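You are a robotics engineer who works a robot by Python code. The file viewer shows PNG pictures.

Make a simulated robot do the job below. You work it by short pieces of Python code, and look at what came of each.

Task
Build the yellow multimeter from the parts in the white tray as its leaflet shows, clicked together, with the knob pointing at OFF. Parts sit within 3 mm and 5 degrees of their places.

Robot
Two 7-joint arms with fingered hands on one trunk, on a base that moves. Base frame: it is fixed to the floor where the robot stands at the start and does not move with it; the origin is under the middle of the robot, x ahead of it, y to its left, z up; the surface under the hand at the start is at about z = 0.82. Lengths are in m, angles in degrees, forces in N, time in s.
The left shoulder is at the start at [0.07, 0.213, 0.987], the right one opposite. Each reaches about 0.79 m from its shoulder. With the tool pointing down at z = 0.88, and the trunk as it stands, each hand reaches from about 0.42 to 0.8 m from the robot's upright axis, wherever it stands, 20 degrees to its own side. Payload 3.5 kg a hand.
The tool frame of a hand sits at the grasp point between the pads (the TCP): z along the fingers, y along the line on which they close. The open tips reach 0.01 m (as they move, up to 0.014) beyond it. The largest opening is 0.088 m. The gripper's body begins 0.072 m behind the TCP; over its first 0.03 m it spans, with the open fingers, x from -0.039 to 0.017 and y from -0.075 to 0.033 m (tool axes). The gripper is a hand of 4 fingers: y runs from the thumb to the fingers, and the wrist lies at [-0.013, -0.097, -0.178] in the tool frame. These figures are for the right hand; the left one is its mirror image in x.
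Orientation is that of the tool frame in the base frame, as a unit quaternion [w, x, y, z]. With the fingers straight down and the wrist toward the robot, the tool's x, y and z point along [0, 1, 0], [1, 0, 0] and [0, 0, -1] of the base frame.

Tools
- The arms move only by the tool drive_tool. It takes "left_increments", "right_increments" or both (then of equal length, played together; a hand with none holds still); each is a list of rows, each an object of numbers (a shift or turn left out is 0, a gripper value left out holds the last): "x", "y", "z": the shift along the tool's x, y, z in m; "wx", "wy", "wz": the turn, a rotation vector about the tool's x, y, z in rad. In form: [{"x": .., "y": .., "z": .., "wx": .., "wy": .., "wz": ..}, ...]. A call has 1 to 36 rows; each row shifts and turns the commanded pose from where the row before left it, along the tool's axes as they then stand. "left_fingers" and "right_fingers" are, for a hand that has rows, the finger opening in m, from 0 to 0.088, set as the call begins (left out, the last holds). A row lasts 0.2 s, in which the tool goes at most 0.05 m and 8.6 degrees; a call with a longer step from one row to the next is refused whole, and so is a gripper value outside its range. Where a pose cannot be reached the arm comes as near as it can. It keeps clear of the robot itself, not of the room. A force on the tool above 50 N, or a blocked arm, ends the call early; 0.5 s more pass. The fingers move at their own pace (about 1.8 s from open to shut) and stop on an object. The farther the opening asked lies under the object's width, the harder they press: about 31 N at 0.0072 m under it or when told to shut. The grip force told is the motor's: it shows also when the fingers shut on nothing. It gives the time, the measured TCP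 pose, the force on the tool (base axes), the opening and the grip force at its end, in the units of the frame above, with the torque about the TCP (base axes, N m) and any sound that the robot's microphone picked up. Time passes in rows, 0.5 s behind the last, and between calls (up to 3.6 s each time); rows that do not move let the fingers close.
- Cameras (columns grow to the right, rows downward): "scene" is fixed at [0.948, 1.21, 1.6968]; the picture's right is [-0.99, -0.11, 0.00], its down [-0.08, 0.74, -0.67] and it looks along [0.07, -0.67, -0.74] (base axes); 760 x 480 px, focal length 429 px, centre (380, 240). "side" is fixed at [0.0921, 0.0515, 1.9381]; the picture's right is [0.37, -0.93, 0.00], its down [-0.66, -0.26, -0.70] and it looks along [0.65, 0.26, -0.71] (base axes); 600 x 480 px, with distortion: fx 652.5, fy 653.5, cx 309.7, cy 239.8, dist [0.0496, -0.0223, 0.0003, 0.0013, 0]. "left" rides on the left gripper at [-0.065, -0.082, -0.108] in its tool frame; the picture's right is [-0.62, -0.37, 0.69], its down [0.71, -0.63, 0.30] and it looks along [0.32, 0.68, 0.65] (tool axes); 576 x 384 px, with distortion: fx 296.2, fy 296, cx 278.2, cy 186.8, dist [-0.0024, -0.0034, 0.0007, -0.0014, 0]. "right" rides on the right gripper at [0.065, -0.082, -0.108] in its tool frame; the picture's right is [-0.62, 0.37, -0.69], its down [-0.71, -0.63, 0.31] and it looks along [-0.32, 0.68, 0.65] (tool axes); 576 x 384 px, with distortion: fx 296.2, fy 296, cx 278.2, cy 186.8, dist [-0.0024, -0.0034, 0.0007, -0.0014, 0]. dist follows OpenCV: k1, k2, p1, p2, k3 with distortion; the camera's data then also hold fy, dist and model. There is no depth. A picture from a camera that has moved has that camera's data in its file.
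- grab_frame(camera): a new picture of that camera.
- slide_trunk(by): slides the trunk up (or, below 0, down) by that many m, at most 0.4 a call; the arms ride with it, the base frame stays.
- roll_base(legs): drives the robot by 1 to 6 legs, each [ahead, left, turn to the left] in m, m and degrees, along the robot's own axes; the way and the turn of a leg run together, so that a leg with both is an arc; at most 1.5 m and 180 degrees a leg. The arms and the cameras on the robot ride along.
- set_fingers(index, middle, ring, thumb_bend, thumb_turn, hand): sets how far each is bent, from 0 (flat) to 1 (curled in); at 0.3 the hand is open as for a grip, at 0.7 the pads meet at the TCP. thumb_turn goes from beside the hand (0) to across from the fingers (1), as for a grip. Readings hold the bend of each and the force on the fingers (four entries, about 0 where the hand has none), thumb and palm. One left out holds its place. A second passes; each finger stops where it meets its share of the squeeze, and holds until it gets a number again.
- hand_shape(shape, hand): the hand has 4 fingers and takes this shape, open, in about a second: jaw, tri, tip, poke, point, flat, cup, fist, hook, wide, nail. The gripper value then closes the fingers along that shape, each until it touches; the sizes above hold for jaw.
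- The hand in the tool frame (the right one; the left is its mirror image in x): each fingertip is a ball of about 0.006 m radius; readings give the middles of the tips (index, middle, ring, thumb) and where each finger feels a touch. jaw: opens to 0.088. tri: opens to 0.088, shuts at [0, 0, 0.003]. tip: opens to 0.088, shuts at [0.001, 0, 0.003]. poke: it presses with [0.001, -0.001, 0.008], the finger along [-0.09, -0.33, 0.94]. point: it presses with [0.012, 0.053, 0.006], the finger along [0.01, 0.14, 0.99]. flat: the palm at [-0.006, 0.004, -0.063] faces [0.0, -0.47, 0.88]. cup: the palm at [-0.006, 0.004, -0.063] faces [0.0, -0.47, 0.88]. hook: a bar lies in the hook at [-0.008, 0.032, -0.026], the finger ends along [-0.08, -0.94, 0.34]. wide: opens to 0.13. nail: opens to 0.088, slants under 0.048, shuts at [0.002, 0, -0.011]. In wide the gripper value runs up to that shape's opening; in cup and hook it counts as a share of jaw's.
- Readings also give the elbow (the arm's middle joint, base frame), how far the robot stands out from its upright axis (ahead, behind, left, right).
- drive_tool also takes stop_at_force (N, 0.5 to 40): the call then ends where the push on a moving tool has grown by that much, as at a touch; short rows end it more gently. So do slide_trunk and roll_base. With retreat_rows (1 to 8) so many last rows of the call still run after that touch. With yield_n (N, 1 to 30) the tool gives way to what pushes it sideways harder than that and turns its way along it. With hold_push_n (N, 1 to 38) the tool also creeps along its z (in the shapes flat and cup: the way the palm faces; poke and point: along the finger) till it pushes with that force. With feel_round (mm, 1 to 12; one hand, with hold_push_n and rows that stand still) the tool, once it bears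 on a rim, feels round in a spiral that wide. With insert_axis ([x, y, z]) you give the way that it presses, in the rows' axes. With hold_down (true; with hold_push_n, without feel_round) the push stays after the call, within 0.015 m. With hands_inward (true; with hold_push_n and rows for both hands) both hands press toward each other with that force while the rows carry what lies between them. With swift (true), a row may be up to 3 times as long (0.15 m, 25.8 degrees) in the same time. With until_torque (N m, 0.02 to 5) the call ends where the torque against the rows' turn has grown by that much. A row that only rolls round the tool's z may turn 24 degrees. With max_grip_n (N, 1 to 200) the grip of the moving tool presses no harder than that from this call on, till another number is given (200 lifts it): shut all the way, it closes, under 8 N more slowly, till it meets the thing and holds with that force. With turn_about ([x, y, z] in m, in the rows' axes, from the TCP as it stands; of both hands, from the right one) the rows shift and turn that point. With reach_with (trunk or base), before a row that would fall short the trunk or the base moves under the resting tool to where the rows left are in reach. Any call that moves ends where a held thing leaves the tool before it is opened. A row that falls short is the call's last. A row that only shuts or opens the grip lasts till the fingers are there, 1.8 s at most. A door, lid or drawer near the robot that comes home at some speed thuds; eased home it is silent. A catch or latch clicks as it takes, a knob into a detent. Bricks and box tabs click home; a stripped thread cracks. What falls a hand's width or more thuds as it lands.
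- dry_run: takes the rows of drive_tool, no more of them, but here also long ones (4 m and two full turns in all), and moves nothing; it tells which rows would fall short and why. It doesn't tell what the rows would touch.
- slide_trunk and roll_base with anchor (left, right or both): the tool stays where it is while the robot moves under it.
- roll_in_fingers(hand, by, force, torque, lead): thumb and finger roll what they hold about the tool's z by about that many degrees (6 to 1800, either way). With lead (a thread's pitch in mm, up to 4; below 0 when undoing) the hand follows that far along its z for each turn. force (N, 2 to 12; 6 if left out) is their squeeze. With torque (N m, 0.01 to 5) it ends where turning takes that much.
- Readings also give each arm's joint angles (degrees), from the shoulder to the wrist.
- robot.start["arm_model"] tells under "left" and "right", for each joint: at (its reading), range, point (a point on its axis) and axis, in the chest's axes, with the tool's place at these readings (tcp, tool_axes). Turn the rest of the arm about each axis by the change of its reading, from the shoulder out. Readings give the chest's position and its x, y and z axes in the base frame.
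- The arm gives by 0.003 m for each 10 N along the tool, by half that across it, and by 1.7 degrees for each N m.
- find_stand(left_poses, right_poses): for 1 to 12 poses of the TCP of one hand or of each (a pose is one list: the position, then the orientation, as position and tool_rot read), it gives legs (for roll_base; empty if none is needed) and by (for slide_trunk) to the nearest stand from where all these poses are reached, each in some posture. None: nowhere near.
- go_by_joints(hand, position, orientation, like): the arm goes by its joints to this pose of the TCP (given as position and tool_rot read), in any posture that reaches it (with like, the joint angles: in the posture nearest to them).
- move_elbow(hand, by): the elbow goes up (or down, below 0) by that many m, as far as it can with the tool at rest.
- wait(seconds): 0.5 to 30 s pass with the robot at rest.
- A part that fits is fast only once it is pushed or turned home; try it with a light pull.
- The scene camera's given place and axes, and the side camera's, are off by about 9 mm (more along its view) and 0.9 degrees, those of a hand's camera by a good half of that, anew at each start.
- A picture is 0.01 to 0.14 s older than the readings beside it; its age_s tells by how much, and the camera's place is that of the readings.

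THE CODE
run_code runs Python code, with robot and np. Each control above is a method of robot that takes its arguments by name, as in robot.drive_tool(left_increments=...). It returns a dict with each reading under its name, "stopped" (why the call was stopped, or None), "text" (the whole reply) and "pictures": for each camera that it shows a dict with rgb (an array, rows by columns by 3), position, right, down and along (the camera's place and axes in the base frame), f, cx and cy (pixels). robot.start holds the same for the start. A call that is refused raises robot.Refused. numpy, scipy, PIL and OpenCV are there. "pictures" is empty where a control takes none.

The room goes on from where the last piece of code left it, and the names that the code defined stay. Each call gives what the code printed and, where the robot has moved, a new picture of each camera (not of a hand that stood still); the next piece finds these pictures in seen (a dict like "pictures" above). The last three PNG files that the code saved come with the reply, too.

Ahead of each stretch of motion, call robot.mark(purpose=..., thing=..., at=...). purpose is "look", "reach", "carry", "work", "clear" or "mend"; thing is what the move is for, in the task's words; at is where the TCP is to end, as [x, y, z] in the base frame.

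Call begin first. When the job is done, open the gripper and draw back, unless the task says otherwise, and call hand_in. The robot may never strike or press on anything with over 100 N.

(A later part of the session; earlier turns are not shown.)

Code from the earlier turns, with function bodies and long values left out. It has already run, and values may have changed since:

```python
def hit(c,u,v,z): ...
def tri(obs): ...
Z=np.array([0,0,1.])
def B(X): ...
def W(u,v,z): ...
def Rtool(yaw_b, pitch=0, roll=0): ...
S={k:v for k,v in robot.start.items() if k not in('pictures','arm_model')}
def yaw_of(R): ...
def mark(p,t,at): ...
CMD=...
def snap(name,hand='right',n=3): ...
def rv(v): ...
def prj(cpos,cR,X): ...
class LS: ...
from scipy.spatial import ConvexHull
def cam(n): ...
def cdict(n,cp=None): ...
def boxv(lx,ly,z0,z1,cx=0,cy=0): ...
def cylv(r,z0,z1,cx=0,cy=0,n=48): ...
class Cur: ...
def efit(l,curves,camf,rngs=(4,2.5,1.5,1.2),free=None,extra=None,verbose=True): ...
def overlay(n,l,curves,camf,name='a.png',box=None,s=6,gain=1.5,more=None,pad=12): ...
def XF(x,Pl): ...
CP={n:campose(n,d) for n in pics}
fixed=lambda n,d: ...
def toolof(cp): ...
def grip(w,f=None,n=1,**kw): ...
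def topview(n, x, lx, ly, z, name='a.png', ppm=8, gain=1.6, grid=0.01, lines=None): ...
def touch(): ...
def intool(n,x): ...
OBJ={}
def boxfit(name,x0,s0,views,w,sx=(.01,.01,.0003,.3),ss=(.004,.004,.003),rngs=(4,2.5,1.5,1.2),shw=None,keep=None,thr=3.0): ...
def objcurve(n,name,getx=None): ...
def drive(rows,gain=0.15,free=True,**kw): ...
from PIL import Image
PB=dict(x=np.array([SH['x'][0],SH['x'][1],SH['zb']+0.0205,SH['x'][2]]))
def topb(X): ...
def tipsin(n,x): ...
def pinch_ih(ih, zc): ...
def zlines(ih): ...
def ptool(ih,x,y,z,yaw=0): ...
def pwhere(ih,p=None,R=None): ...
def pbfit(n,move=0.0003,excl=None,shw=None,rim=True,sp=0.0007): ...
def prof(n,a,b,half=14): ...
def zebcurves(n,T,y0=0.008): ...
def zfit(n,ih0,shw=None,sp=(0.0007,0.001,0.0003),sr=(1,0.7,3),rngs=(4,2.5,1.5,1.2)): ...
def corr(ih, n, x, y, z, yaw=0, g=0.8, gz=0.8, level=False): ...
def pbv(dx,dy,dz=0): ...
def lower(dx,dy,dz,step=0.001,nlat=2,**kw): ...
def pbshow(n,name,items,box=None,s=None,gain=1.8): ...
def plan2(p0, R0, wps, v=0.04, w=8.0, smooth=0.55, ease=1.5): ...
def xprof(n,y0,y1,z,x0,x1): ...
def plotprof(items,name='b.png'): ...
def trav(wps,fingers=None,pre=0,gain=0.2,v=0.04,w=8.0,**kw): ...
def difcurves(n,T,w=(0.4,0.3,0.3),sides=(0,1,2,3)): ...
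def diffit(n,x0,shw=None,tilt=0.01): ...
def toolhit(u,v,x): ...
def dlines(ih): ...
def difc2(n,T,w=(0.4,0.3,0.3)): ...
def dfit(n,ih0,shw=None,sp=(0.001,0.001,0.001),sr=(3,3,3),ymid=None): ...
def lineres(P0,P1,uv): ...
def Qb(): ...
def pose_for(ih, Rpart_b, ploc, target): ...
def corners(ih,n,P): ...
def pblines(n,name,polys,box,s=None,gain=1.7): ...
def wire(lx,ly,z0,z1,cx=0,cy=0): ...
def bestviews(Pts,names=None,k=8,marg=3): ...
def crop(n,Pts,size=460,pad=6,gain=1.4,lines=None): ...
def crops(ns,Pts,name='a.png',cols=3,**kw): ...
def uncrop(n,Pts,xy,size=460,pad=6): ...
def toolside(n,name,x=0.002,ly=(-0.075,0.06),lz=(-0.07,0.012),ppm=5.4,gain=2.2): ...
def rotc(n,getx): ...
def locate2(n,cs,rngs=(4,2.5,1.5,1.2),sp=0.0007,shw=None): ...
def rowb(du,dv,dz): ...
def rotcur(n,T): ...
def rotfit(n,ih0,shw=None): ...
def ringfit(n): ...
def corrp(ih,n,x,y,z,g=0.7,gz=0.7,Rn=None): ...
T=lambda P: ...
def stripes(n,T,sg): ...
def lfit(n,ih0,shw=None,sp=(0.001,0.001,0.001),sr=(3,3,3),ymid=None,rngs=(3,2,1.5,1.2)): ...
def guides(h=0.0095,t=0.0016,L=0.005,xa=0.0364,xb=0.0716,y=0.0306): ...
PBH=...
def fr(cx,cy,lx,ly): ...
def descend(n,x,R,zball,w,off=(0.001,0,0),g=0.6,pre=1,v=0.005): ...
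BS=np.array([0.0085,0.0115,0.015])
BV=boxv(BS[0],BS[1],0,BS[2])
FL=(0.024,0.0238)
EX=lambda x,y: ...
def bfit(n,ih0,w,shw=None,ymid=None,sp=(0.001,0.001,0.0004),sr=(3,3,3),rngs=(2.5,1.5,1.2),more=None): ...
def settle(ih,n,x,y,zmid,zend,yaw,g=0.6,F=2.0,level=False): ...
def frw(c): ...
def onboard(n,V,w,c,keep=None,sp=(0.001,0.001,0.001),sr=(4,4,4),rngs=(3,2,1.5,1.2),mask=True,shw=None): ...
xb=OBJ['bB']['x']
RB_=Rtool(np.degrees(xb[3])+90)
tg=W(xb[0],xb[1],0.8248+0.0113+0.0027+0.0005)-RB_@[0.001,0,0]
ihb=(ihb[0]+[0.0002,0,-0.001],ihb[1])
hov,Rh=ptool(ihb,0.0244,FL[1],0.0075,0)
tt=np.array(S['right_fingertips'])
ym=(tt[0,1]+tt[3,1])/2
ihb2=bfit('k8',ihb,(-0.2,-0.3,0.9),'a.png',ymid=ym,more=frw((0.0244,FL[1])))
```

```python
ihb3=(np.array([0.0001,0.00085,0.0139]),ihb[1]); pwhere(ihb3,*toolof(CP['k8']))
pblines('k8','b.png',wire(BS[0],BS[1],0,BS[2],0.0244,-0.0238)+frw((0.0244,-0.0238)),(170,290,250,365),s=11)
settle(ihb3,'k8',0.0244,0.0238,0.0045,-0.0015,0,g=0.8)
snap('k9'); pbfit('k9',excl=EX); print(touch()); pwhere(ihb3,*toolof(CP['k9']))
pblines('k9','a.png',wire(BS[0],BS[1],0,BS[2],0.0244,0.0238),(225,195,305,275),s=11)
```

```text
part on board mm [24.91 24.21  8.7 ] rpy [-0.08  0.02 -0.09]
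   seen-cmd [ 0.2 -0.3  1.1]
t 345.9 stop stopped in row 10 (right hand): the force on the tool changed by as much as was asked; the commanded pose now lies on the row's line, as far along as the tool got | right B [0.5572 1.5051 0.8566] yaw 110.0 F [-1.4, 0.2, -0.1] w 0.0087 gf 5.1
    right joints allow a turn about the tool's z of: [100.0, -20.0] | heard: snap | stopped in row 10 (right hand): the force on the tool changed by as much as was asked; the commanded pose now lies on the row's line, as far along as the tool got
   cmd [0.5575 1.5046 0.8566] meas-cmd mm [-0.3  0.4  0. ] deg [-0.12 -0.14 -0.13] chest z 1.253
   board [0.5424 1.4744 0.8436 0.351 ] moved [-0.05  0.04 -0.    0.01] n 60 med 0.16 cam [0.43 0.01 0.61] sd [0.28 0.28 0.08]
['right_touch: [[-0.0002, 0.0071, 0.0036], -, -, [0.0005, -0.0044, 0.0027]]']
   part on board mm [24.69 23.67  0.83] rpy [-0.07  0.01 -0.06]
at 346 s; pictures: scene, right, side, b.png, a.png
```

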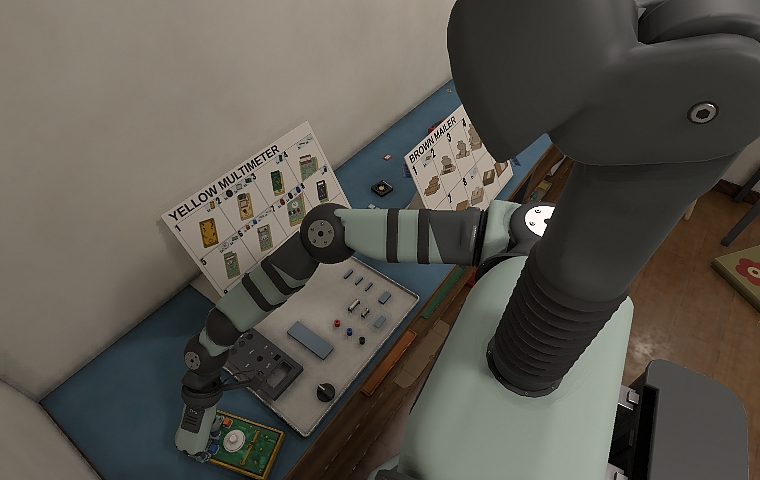

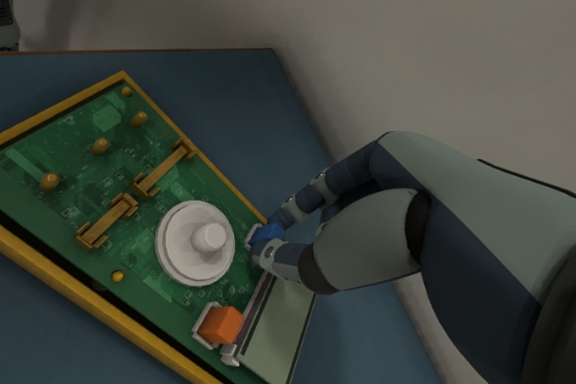

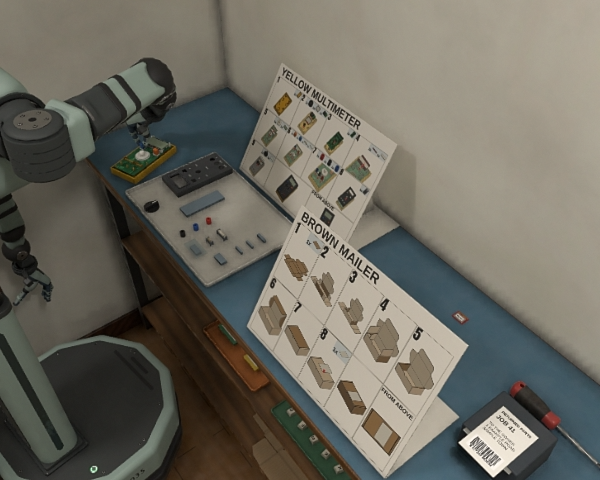

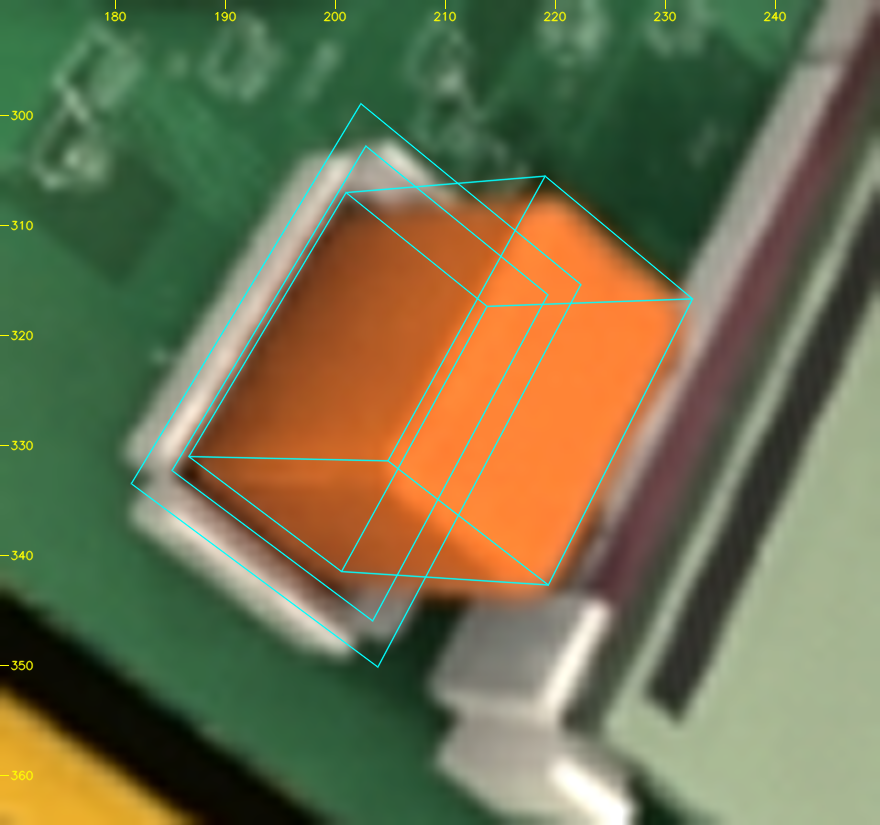

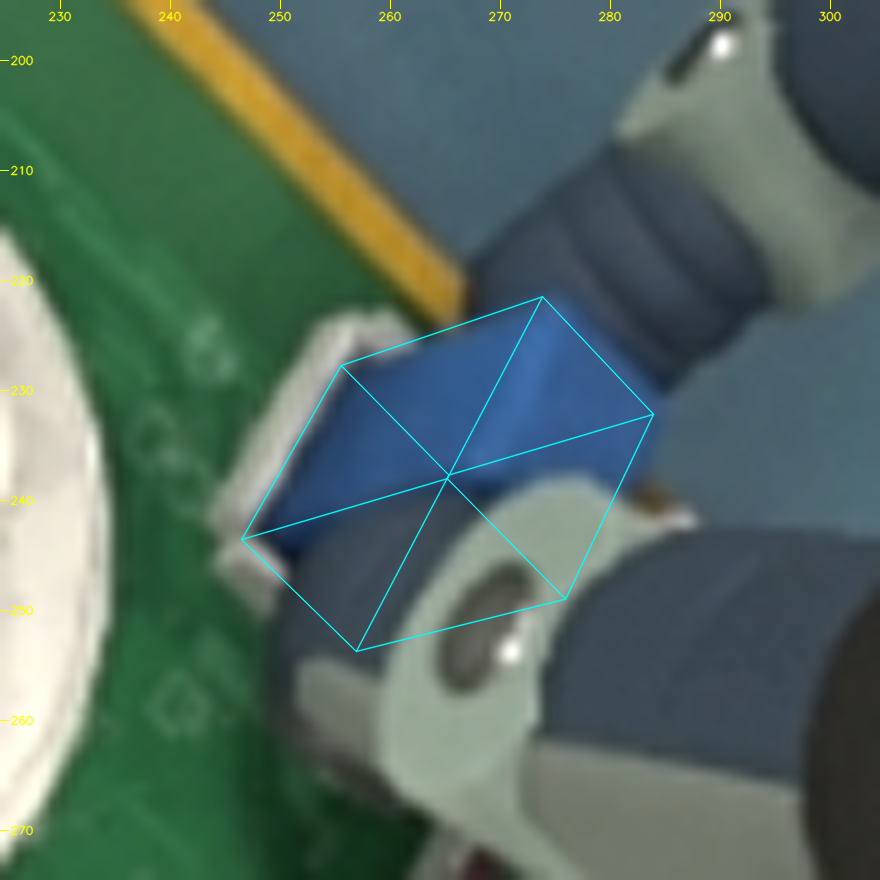

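```python
mark('clear','blue button',CMD['p']+Z*0.02)
grip(0.021,n=1)
snap('k10'); pbfit('k10',excl=EX); PBH['k10']=PB['x'].copy()
PL=XF([0.555,1.11,0.8248,0],boxv(0.014,0.04,0,0.014)); PS=XF([0.525,1.105,0.8248,0],boxv(0.014,0.03,0,0.014))
print(bestviews(PL,k=12)); print(bestviews(PS,k=12))
crops(['z2','z1','o2','k7','d1','z9'],PL,'a.png',gain=1.4)
crops(['d1','d2','z9','d5','t4','z1'],PS,'b.png',gain=1.4)
```

```text
t 347.3 stop None | right B [0.5587 1.504  0.8581] yaw 110.0 F [0.0, -0.6, 0.3] w 0.0216 gf 0.0
    right joints allow a turn about the tool's z of: [100.0, -20.0]
   cmd [0.5575 1.5046 0.8566] meas-cmd mm [ 1.3 -0.6  1.5] deg [-0.12 -0.14 -0.13] chest z 1.253
   tips [[0.0007, 0.0164, 0.0031], [-0.0068, -0.0033, -0.0416], [-0.0212, -0.0067, -0.0469], [0.0008, -0.016, 0.0029]] ff [0.0, 0.0, 0.1, 0.0, 0.1, 0.0]
   board [0.5423 1.4743 0.8436 0.3508] moved [-0.07 -0.06 -0.   -0.01] n 54 med 0.15 cam [0.51 0.49 0.1 ] sd [0.28 0.28 0.1 ]
[(83.27989631802555, 'z2', array([ 94., 184.])), (82.86459679533077, 'z3', array([ 92., 187.])), (74.11614601227288, 'z1', array([ 80., 202.])), (72.95068816685402, 'o3', array([190., 310.])), (71.29554125224135, 'o2', array([193., 311.])), (69.95708246949708, 'z9', array([147., 144.])), (69.49008236874913, 'z10', array([146., 146.])), (67.08488905719716, 'd10', array([114.,  61.])), (63.972769760595256, 'z8', array([134., 157.])), (62.53122831181446, 'o1', array([169., 321.])), (58.32178873592571, 'd6', array([165.,  48.])), (57.73603998073121, 'd5', array([164.,  50.]))]
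[(72.16256125197893, 'z9', array([104., 197.])), (71.45108693957287, 'z10', array([103., 200.])), (67.37097229410489, 'd9', array([111.,  93.])), (64.91991317284652, 'z8', array([ 93., 208.])), (61.73269107690078, 'd10', array([106., 116.])), (59.52482717097137, 'd7', array([149.,  71.])), (59.503187878561356, 'd8', array([150.,  71.])), (59.04263362185262, 'd2', array([151.,  71.])), (58.963496956781164, 'd3', array([150.,  72.])), (56.91488401066762, 'd6', array([140.,  83.])), (56.209543577140074, 'd5', array([140.,  85.])), (55.75775327079371, 'd1', array([135.,  87.]))]
at 347 s; pictures: scene, right, side, a.png, b.png
```

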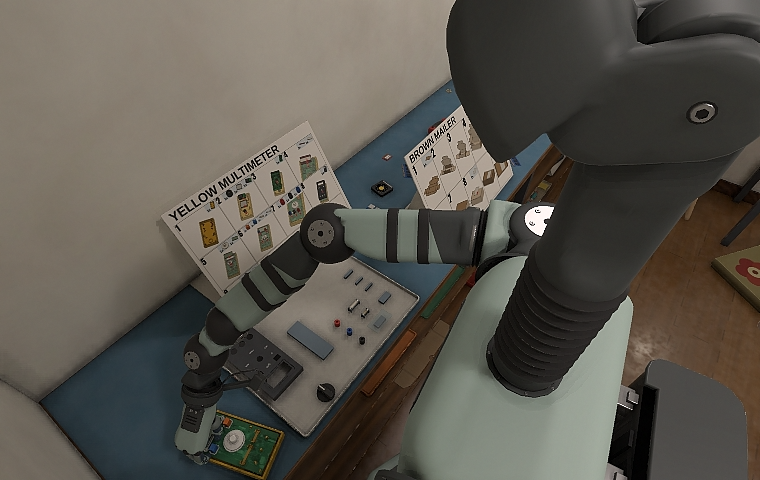

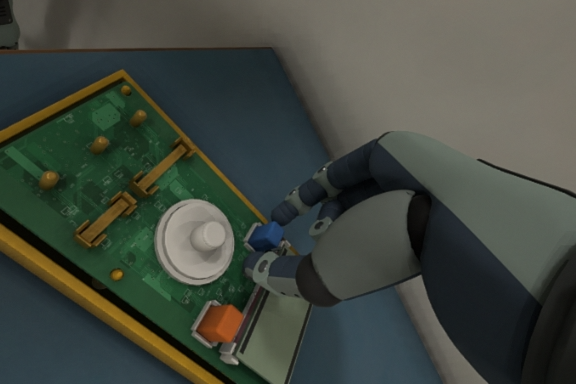

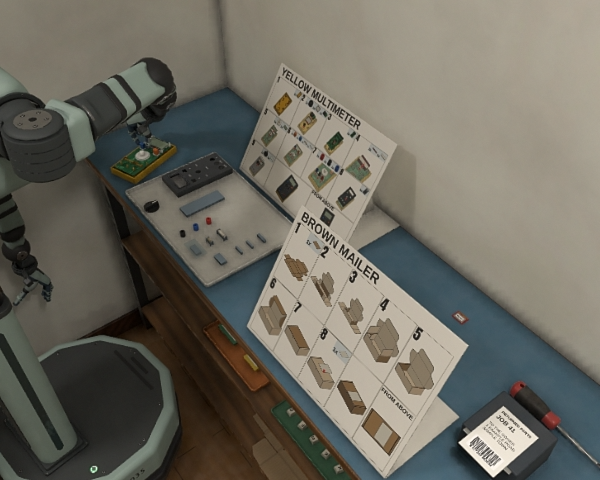

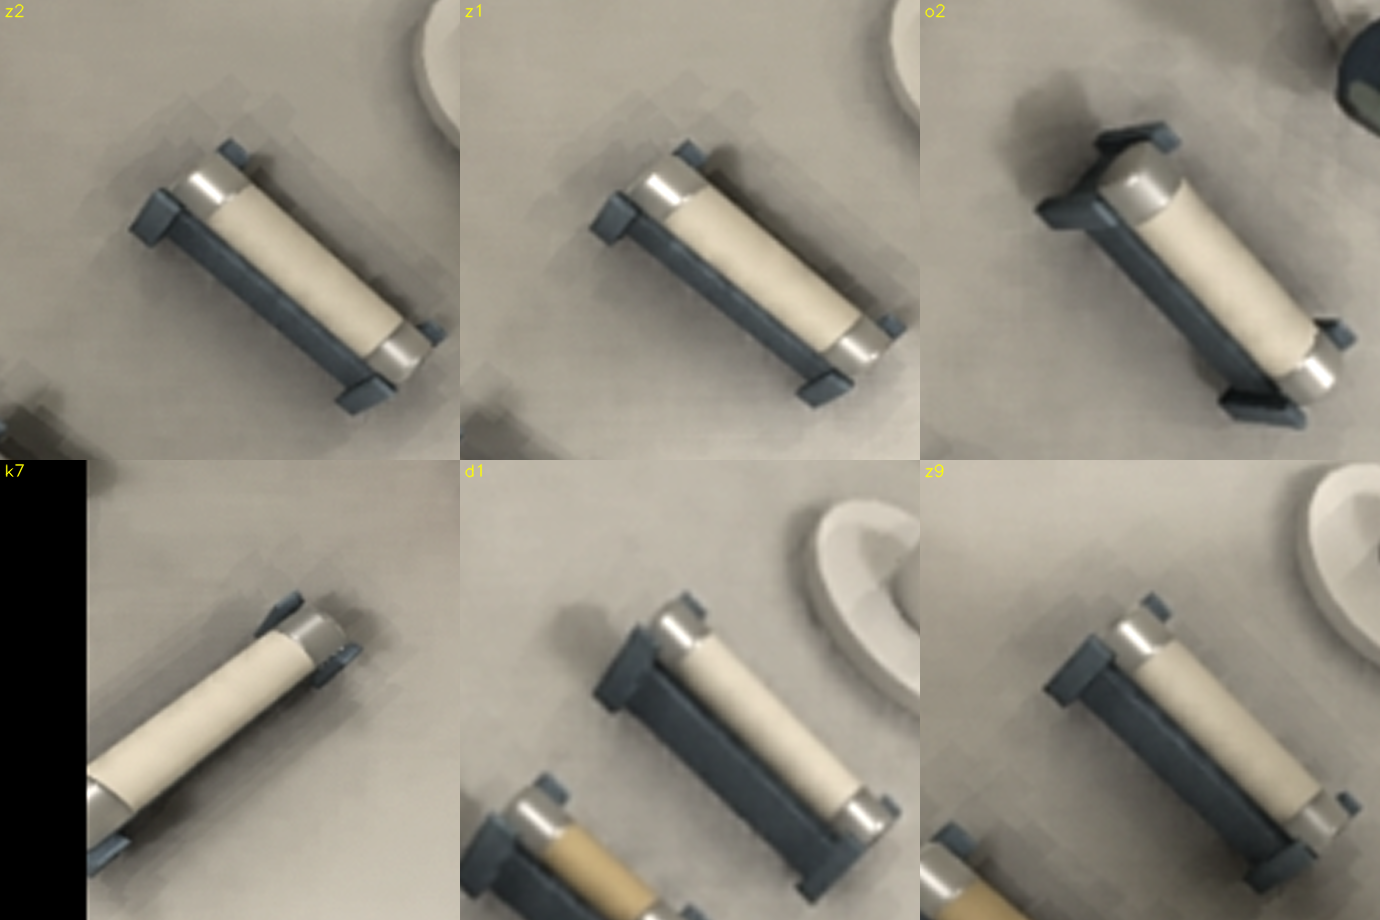

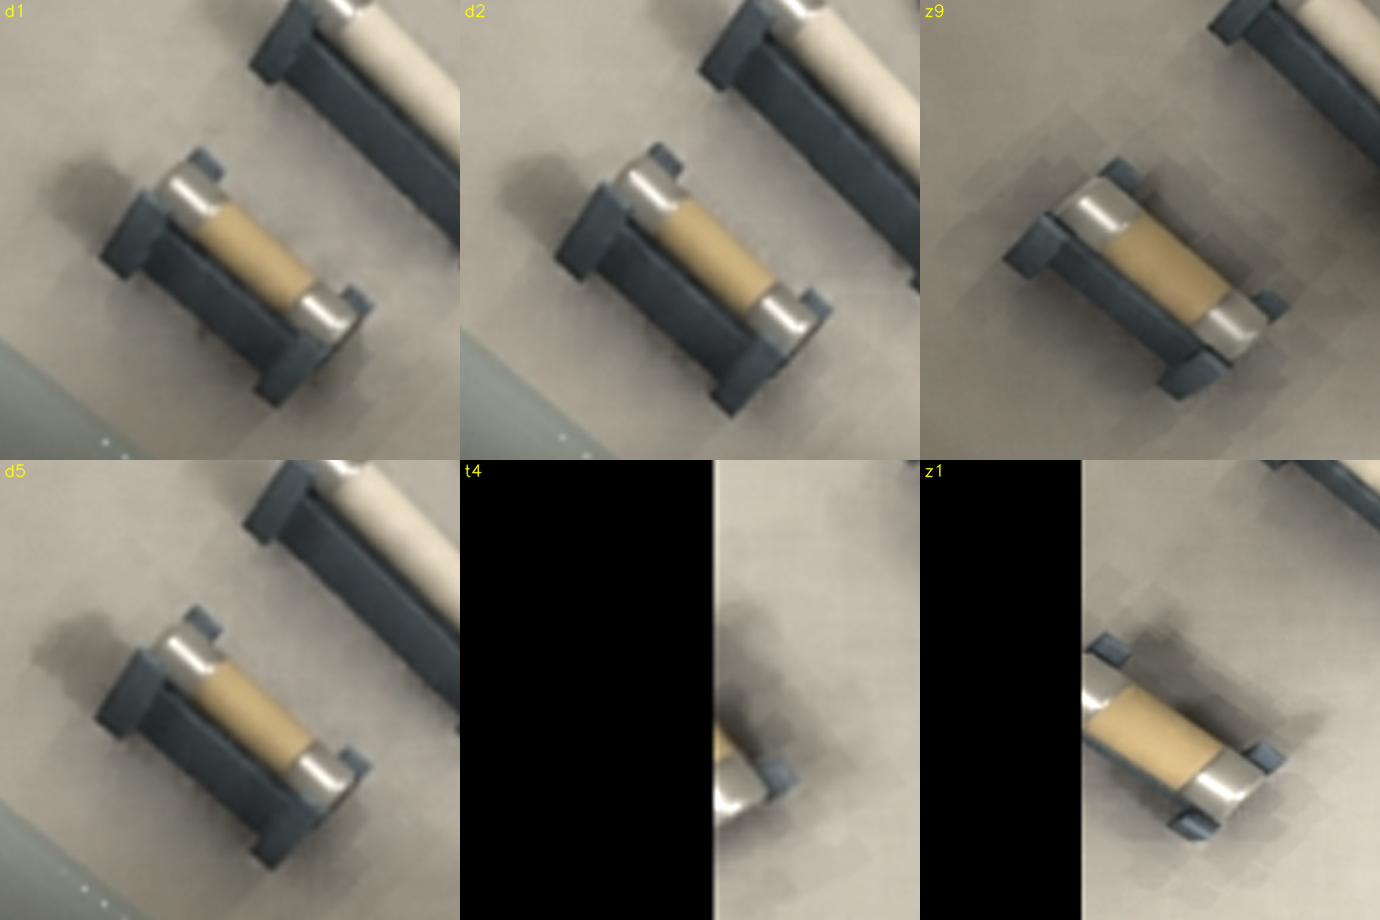

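```python
def cyly(r,y0,y1,n=40,c=(0,0,0)):
    a=np.linspace(0,2*np.pi,n,endpoint=False); return np.concatenate([np.c_[r*np.cos(a),np.full(n,y),r*np.sin(a)] for y in (y0,y1)])+np.array(c)
def fusefit(name,x0,s0,views,w,shw,thr=2.5):
    l=LS(); l.add('x',x0,[.005,.005,.004,.2]); l.add('s',s0,[.001,.003])
    cs=[Cur(n,lambda d:XF(d['x'],cyly(d['s'][0],-d['s'][1],d['s'][1])),w,hull=True,thr=thr,step=1.5) for n in views]
    d=efit(l,cs,fixed,rngs=(6,4,2.5,1.5,1.2)); V=cyly(d['s'][0],-d['s'][1],d['s'][1]); OBJ[name]=dict(x=d['x'].copy(),s=d['s'].copy(),w=w,V=V)
    print(name,d['x'][:3].round(4),'yaw %.1f'%np.degrees(d['x'][3]),(d['s']*1e3).round(2),(l.sd['x']*1e3).round(2))
    ims=[]
    for n in views:
        X=XF(d['x'],V); h=ConvexHull(prj(*cam(n),X)).vertices; ims.append(crop(n,X,size=300,pad=14,lines=[X[np.r_[h,h[0]]]]))
    Image.fromarray(np.hstack(ims)).save(shw)
def eye(Pts,views,xy): 
    X,r=tri([(cdict(n),*uncrop(n,Pts,q)) for n,q in zip(views,xy)]); print(B(X),r); return B(X)
cL=eye(PL,['z2','o2','k7','d1'],[(303,270),(1226,280),(200,722),(768,728)])
cS=eye(PS,['d1','z9','d5','z1'],[(256,256),(1167,270),(252,715),(1152,738)])
fusefit('fL',[*cL,0],[0.0031,0.011],['z2','o2','k7','d1','z9'],(0.9,0.2,-0.9),'a.png')
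fusefit('fS',[*cS,0],[0.0026,0.005],['d1','d2','z9','z8','z1'],(0.9,0.0,-0.9),'b.png')
PC=lambda x:XF(x,boxv(0.012,0.066,0,0.007,-0.0363,0))
PBH['o5']=np.array([0.5429,1.4747,0.8436,0.361]); PBH['k6']=np.array([0.5425,1.4744,0.8436,0.3504])
ims=[crop(n,PC(PBH[n]),size=740,pad=2,gain=1.7) for n in ['o4','o5','k8','k6']]
Image.fromarray(np.vstack([np.hstack(ims[:2]),np.hstack(ims[2:])])).save('c.png')
```

```text
[0.5554 1.1027 0.8355] [array([1.5, 1.3]), array([ 0. , -0.7]), array([ 1.7, -1.7]), array([-0.1,  0.4])]
[0.5214 1.1025 0.8354] [array([-0.6, -0.1]), array([ 0. , -0.5]), array([0.4, 0.2]), array([0.3, 0.4])]
  fit d1 n 71 med|e| 0.50 rms 0.44
  fit k7 n 120 med|e| 0.12 rms 0.11
  fit o2 n 76 med|e| 0.26 rms 0.31
  fit z2 n 106 med|e| 0.26 rms 0.29
  fit z9 n 87 med|e| 0.34 rms 0.34
fL [0.5554 1.1028 0.8357] yaw 0.4 [ 3.12 10.86] [0.01 0.02 0.02 1.35]
  fit d1 n 42 med|e| 0.57 rms 0.58
  fit d2 n 46 med|e| 0.23 rms 0.23
  fit z1 n 64 med|e| 0.19 rms 0.28
  fit z8 n 51 med|e| 0.21 rms 0.28
  fit z9 n 57 med|e| 0.28 rms 0.29
fS [0.5217 1.1025 0.8348] yaw 0.5 [2.53 4.92] [0.02 0.02 0.05 4.45]
at 347 s; pictures: a.png, b.png, c.png
```

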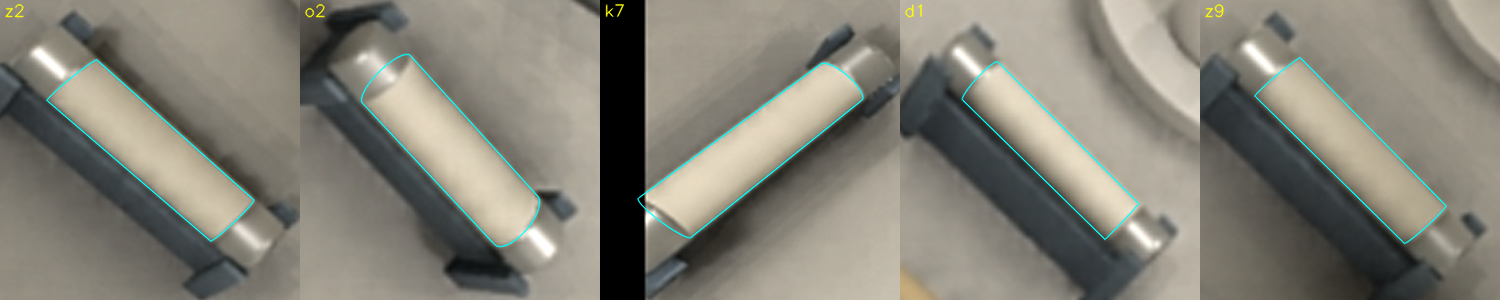

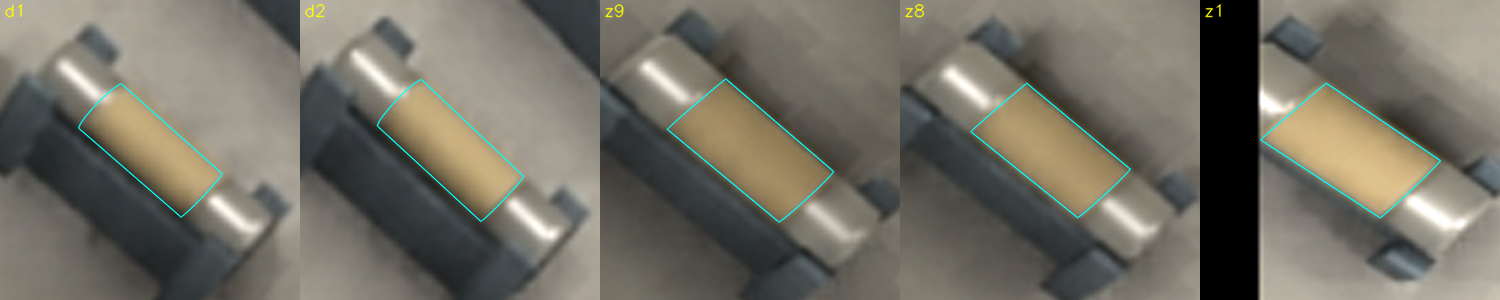

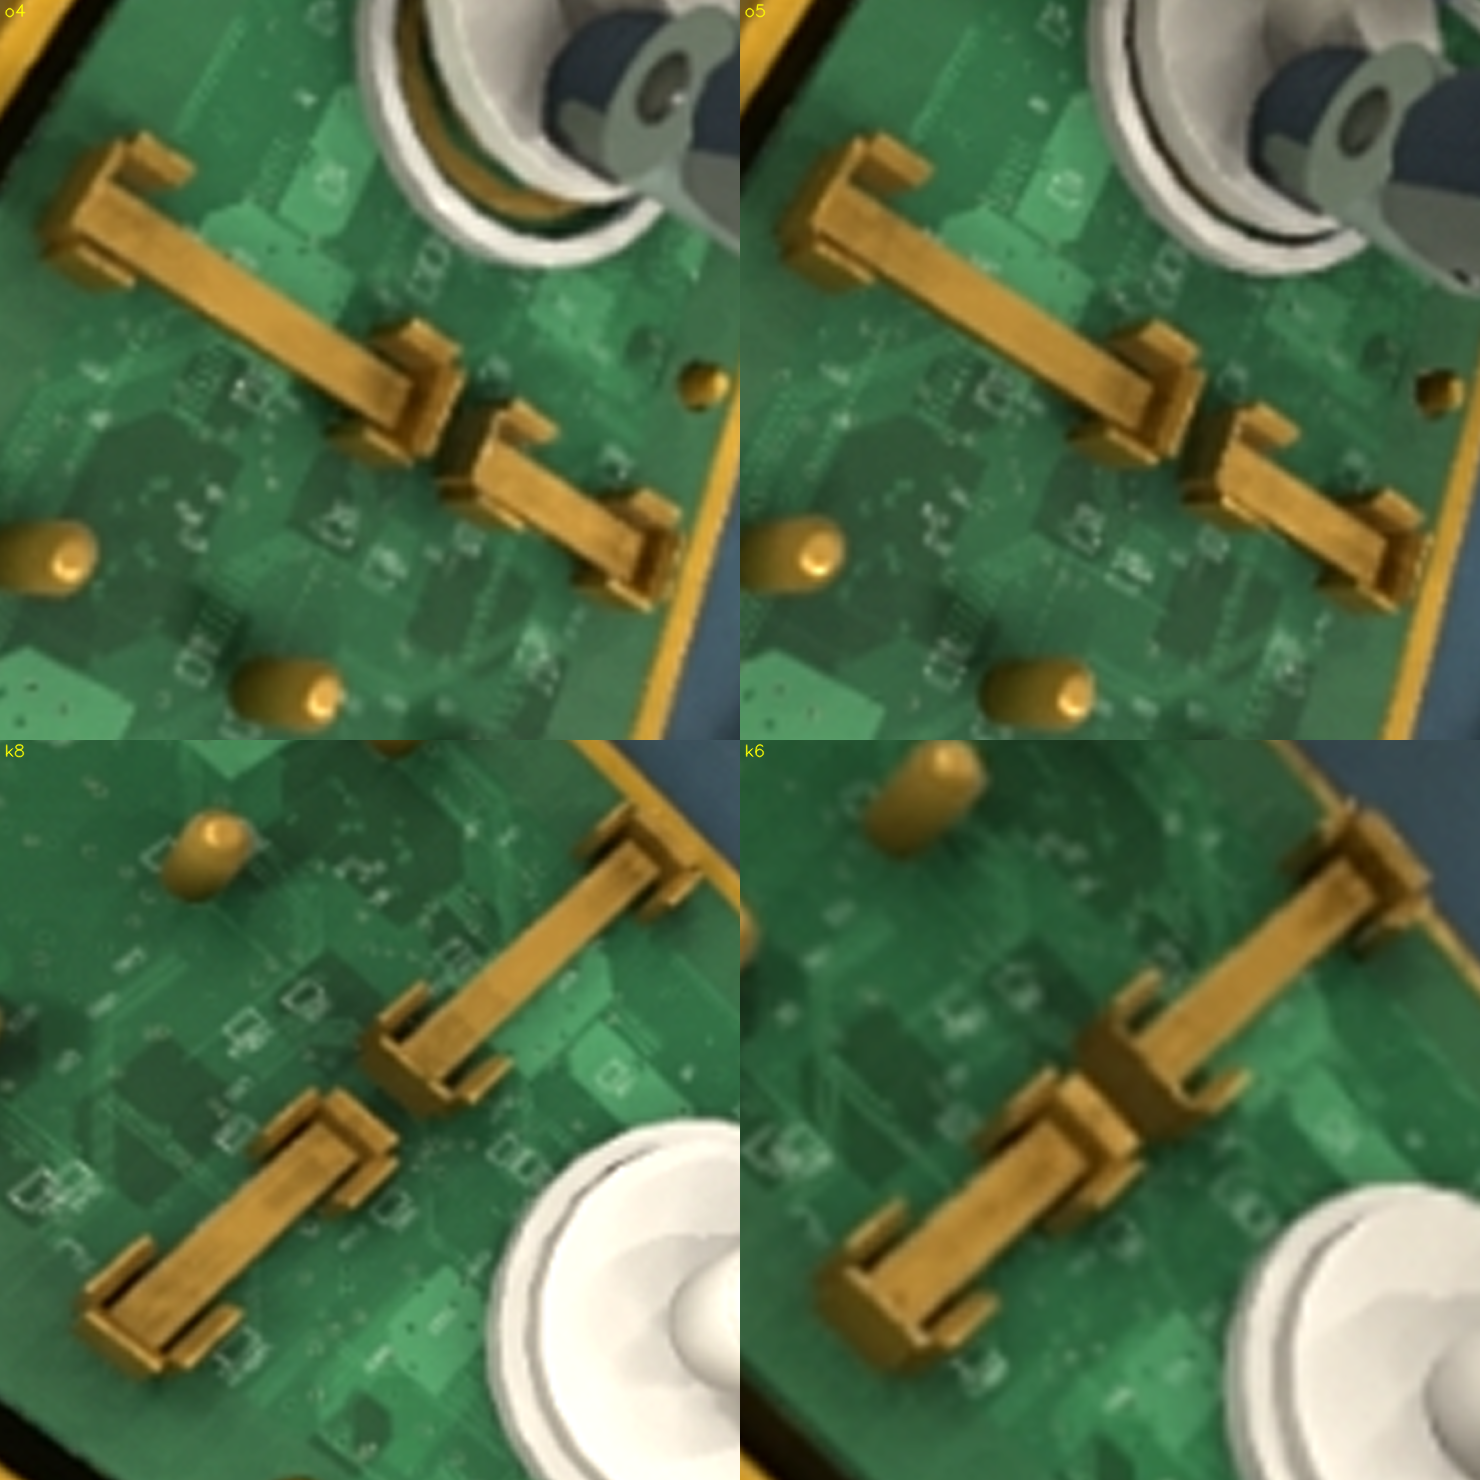

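```python
rows=[]
for z in (0.003,0.0065):
    for n in ('o4','k8','k10'):
        rows.append(topview(n,PBH[n],(-0.0445,-0.0285),(-0.034,0.036),z,None,ppm=15,gain=1.9,grid=0.004)[:240,:1050])
Image.fromarray(np.vstack(rows)).save('a.png')
```

```text
at 347 s; pictures: a.png
```

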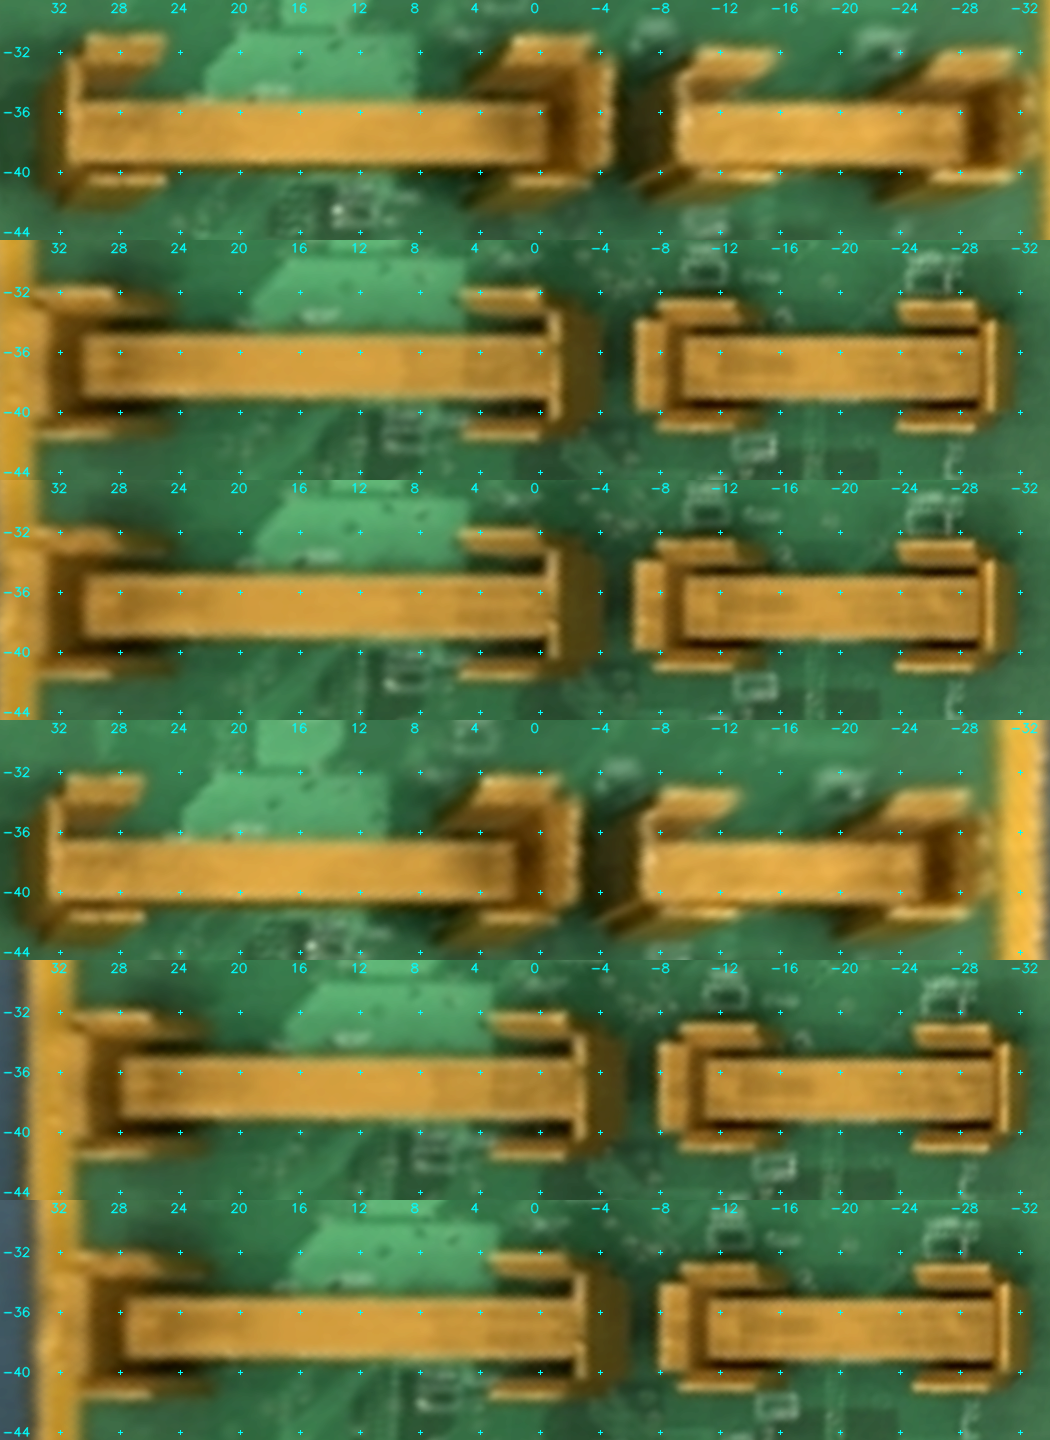

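```python
HL=(-0.0369,0.0149,0.00515); HS=(-0.03695,-0.01915,0.0045)
PWn=XF([0.483,1.10,0.8248,0],boxv(0.04,0.066,0,0.01)); print(bestviews(PWn,k=12,marg=-60))
PJ=[XF([u,1.164,0.8248,0],boxv(0.018,0.018,0,0.015)) for u in (0.5547,0.52,0.48)]
for P in PJ: print(bestviews(P,k=10))
crops(['d1','d5','d7','d9','z9','d10'],PWn,'a.png',gain=1.4)
```

```text
[(156.50588548305652, 'd3', array([ 83., 135.])), (156.48968122763083, 'd2', array([ 83., 133.])), (148.8002635718675, 'd5', array([ 74., 147.])), (146.87831153815222, 'd4', array([ 76., 147.])), (87.16197708165191, 'b2', array([224., 119.])), (86.83995320933379, 'b3', array([225., 120.])), (79.92371564505909, 'b1', array([202., 141.])), (79.56303738583485, 'b4', array([192., 146.])), (74.48782559407579, 'd12', array([282., 120.])), (73.57848356702236, 'd14', array([298., 132.])), (73.31656650418594, 'd13', array([298., 133.])), (72.80467312609308, 'd11', array([267., 123.]))]
[(64.72249582115484, 'p4', array([152., 335.])), (63.089508202060514, 'o3', array([ 93., 206.])), (61.32090813078387, 'p8', array([176., 304.])), (61.303311957686375, 'o2', array([ 98., 210.])), (61.0836094262291, 'p9', array([178., 304.])), (56.13846311633661, 'p1', array([129., 342.])), (56.05929338907372, 'o1', array([ 68., 246.])), (55.914892392542185, 'p7', array([156., 309.])), (51.67500015906224, 'p10', array([142., 309.])), (47.861883983215975, 'k7', array([164., 132.]))]
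[(69.8278401252951, 'p4', array([ 68., 274.])), (65.75147094933641, 'p8', array([101., 242.])), (65.45571841814886, 'p9', array([103., 243.])), (59.787006992135865, 'p1', array([ 54., 291.])), (59.47307518268765, 'p7', array([ 86., 254.])), (57.71861546640468, 'k7', array([103.,  68.])), (54.73767075336275, 'p10', array([ 76., 258.])), (29.560752174535224, 'b2', array([304., 105.])), (29.510430281702654, 'b3', array([304., 106.])), (28.533073266482702, 'd12', array([321.,  77.]))]
[(32.03562565562353, 'd12', array([285.,  44.])), (31.910254081085295, 'd14', array([298.,  55.])), (31.805835466109126, 'd13', array([298.,  56.])), (31.198163189805925, 'b2', array([267.,  60.])), (31.14185276470407, 'b3', array([268.,  61.])), (31.003212528811687, 'd11', array([272.,  49.])), (30.42605110886067, 'd15', array([283.,  68.])), (28.398271911356378, 'b1', array([244.,  85.])), (28.069364106258742, 'b4', array([236.,  89.])), (19.89630673464052, 'r8', array([ 92., 135.]))]
at 347 s; pictures: a.png
```

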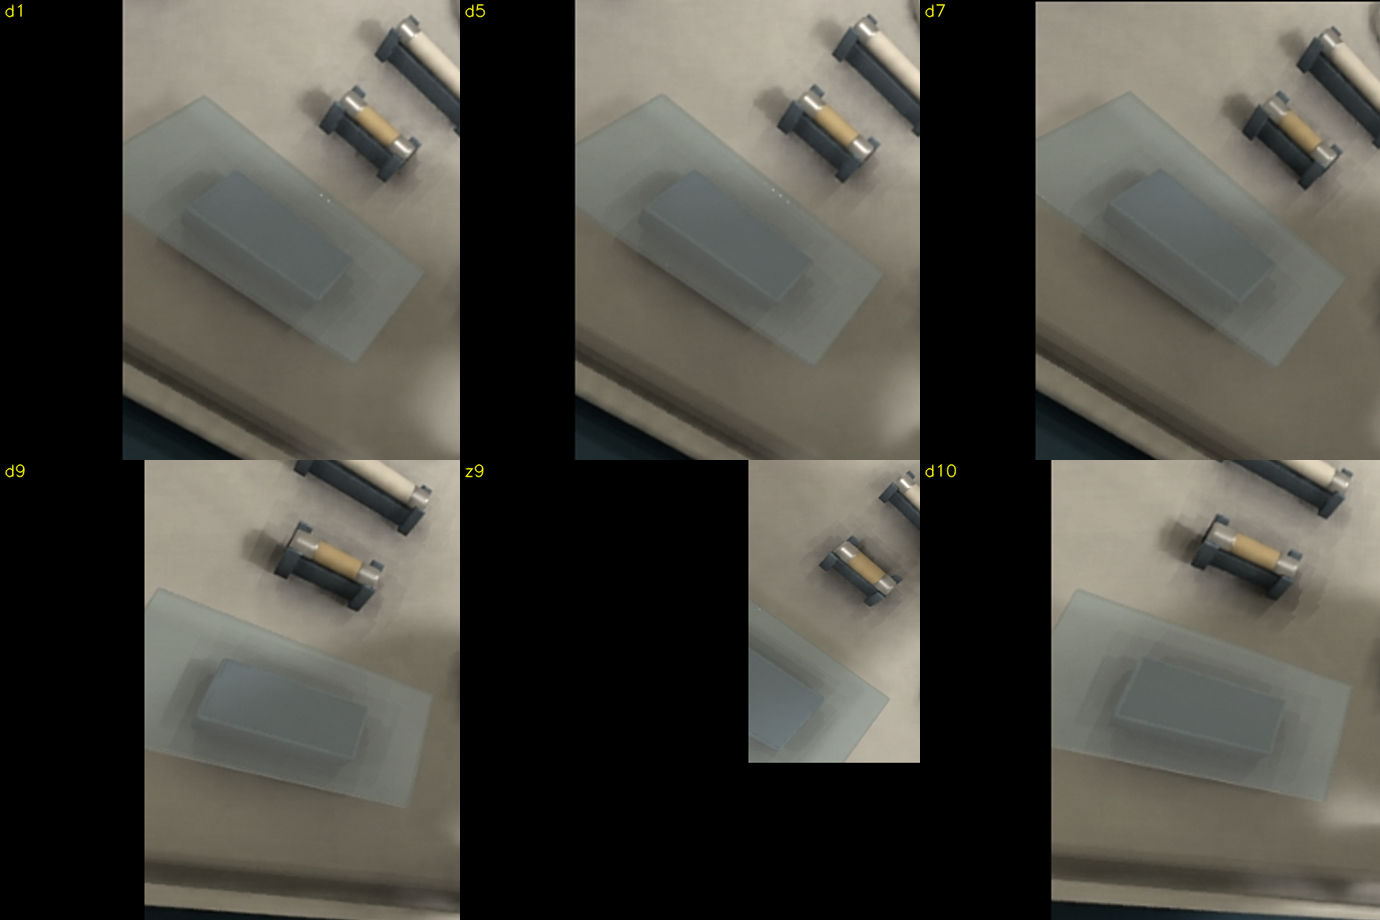

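```python
boxfit('win',[0.483,1.1025,0.832,0],[0.031,0.064,0.002],['d1','d5','d10','z9','b1'],(-0.9,0.3,0.6),sx=(.004,.004,.002,.1),ss=(.004,.004,.0003),rngs=(7,5,3,2,1.5),shw='a.png',thr=1.0)
Image.open('a.png').resize((1500,300)).save('a.png')
def cylfit(name,x0,s0,views,w,shw,thr=3):
    l=LS(); l.add('x',x0,[.005,.005,.0001,1e-6]); l.add('s',s0,[.002,.003])
    cs=[Cur(n,lambda d:XF(d['x'],cylv(d['s'][0],0,d['s'][1])),w,hull=True,thr=thr,step=1.5) for n in views]
    d=efit(l,cs,fixed,rngs=(7,4,2.5,1.5,1.2),verbose=False); V=cylv(d['s'][0],0,d['s'][1]); OBJ[name]=dict(x=d['x'].copy(),s=d['s'].copy(),w=w,V=V)
    print(name,d['x'][:3].round(4),(d['s']*1e3).round(2),(l.sd['x']*1e3).round(2))
    ims=[]
    for n in views:
        X=XF(d['x'],V); h=ConvexHull(prj(*cam(n),X)).vertices; ims.append(crop(n,X,size=300,pad=8,lines=[X[np.r_[h,h[0]]]]))
    return np.hstack(ims)
a=cylfit('jR',[0.5547,1.1633,0.8248,0],[0.0062,0.014],['o1','o2','k7','p8','p7'],(0.8,-0.5,-0.3),None)
b=cylfit('jB',[0.5186,1.1633,0.8248,0],[0.0062,0.014],['p1','k7','p8','p7','d11'],(-0.6,-0.2,0.8),None)
Image.fromarray(np.vstack([a,b])).save('b.png')
print(B(hit(cdict('k7'),24,0,0.83)))
crops(['d11','b1','k7'],PJ[2],'c.png',pad=20)
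```

```text
win [0.4822 1.0991 0.8315] yaw 0.2 size [28.4 56.7  3.9] sd [0.02 0.01 0.09] n 641 med 0.44
jR [0.5551 1.1628 0.8247] [ 6.1  14.21] [0.02 0.01 0.06 0.  ]
jB [0.519  1.1636 0.8248] [ 6.12 14.07] [0.01 0.03 0.07 0.  ]
[0.4858 1.16   0.83  ]
at 347 s; pictures: a.png, b.png, c.png
```

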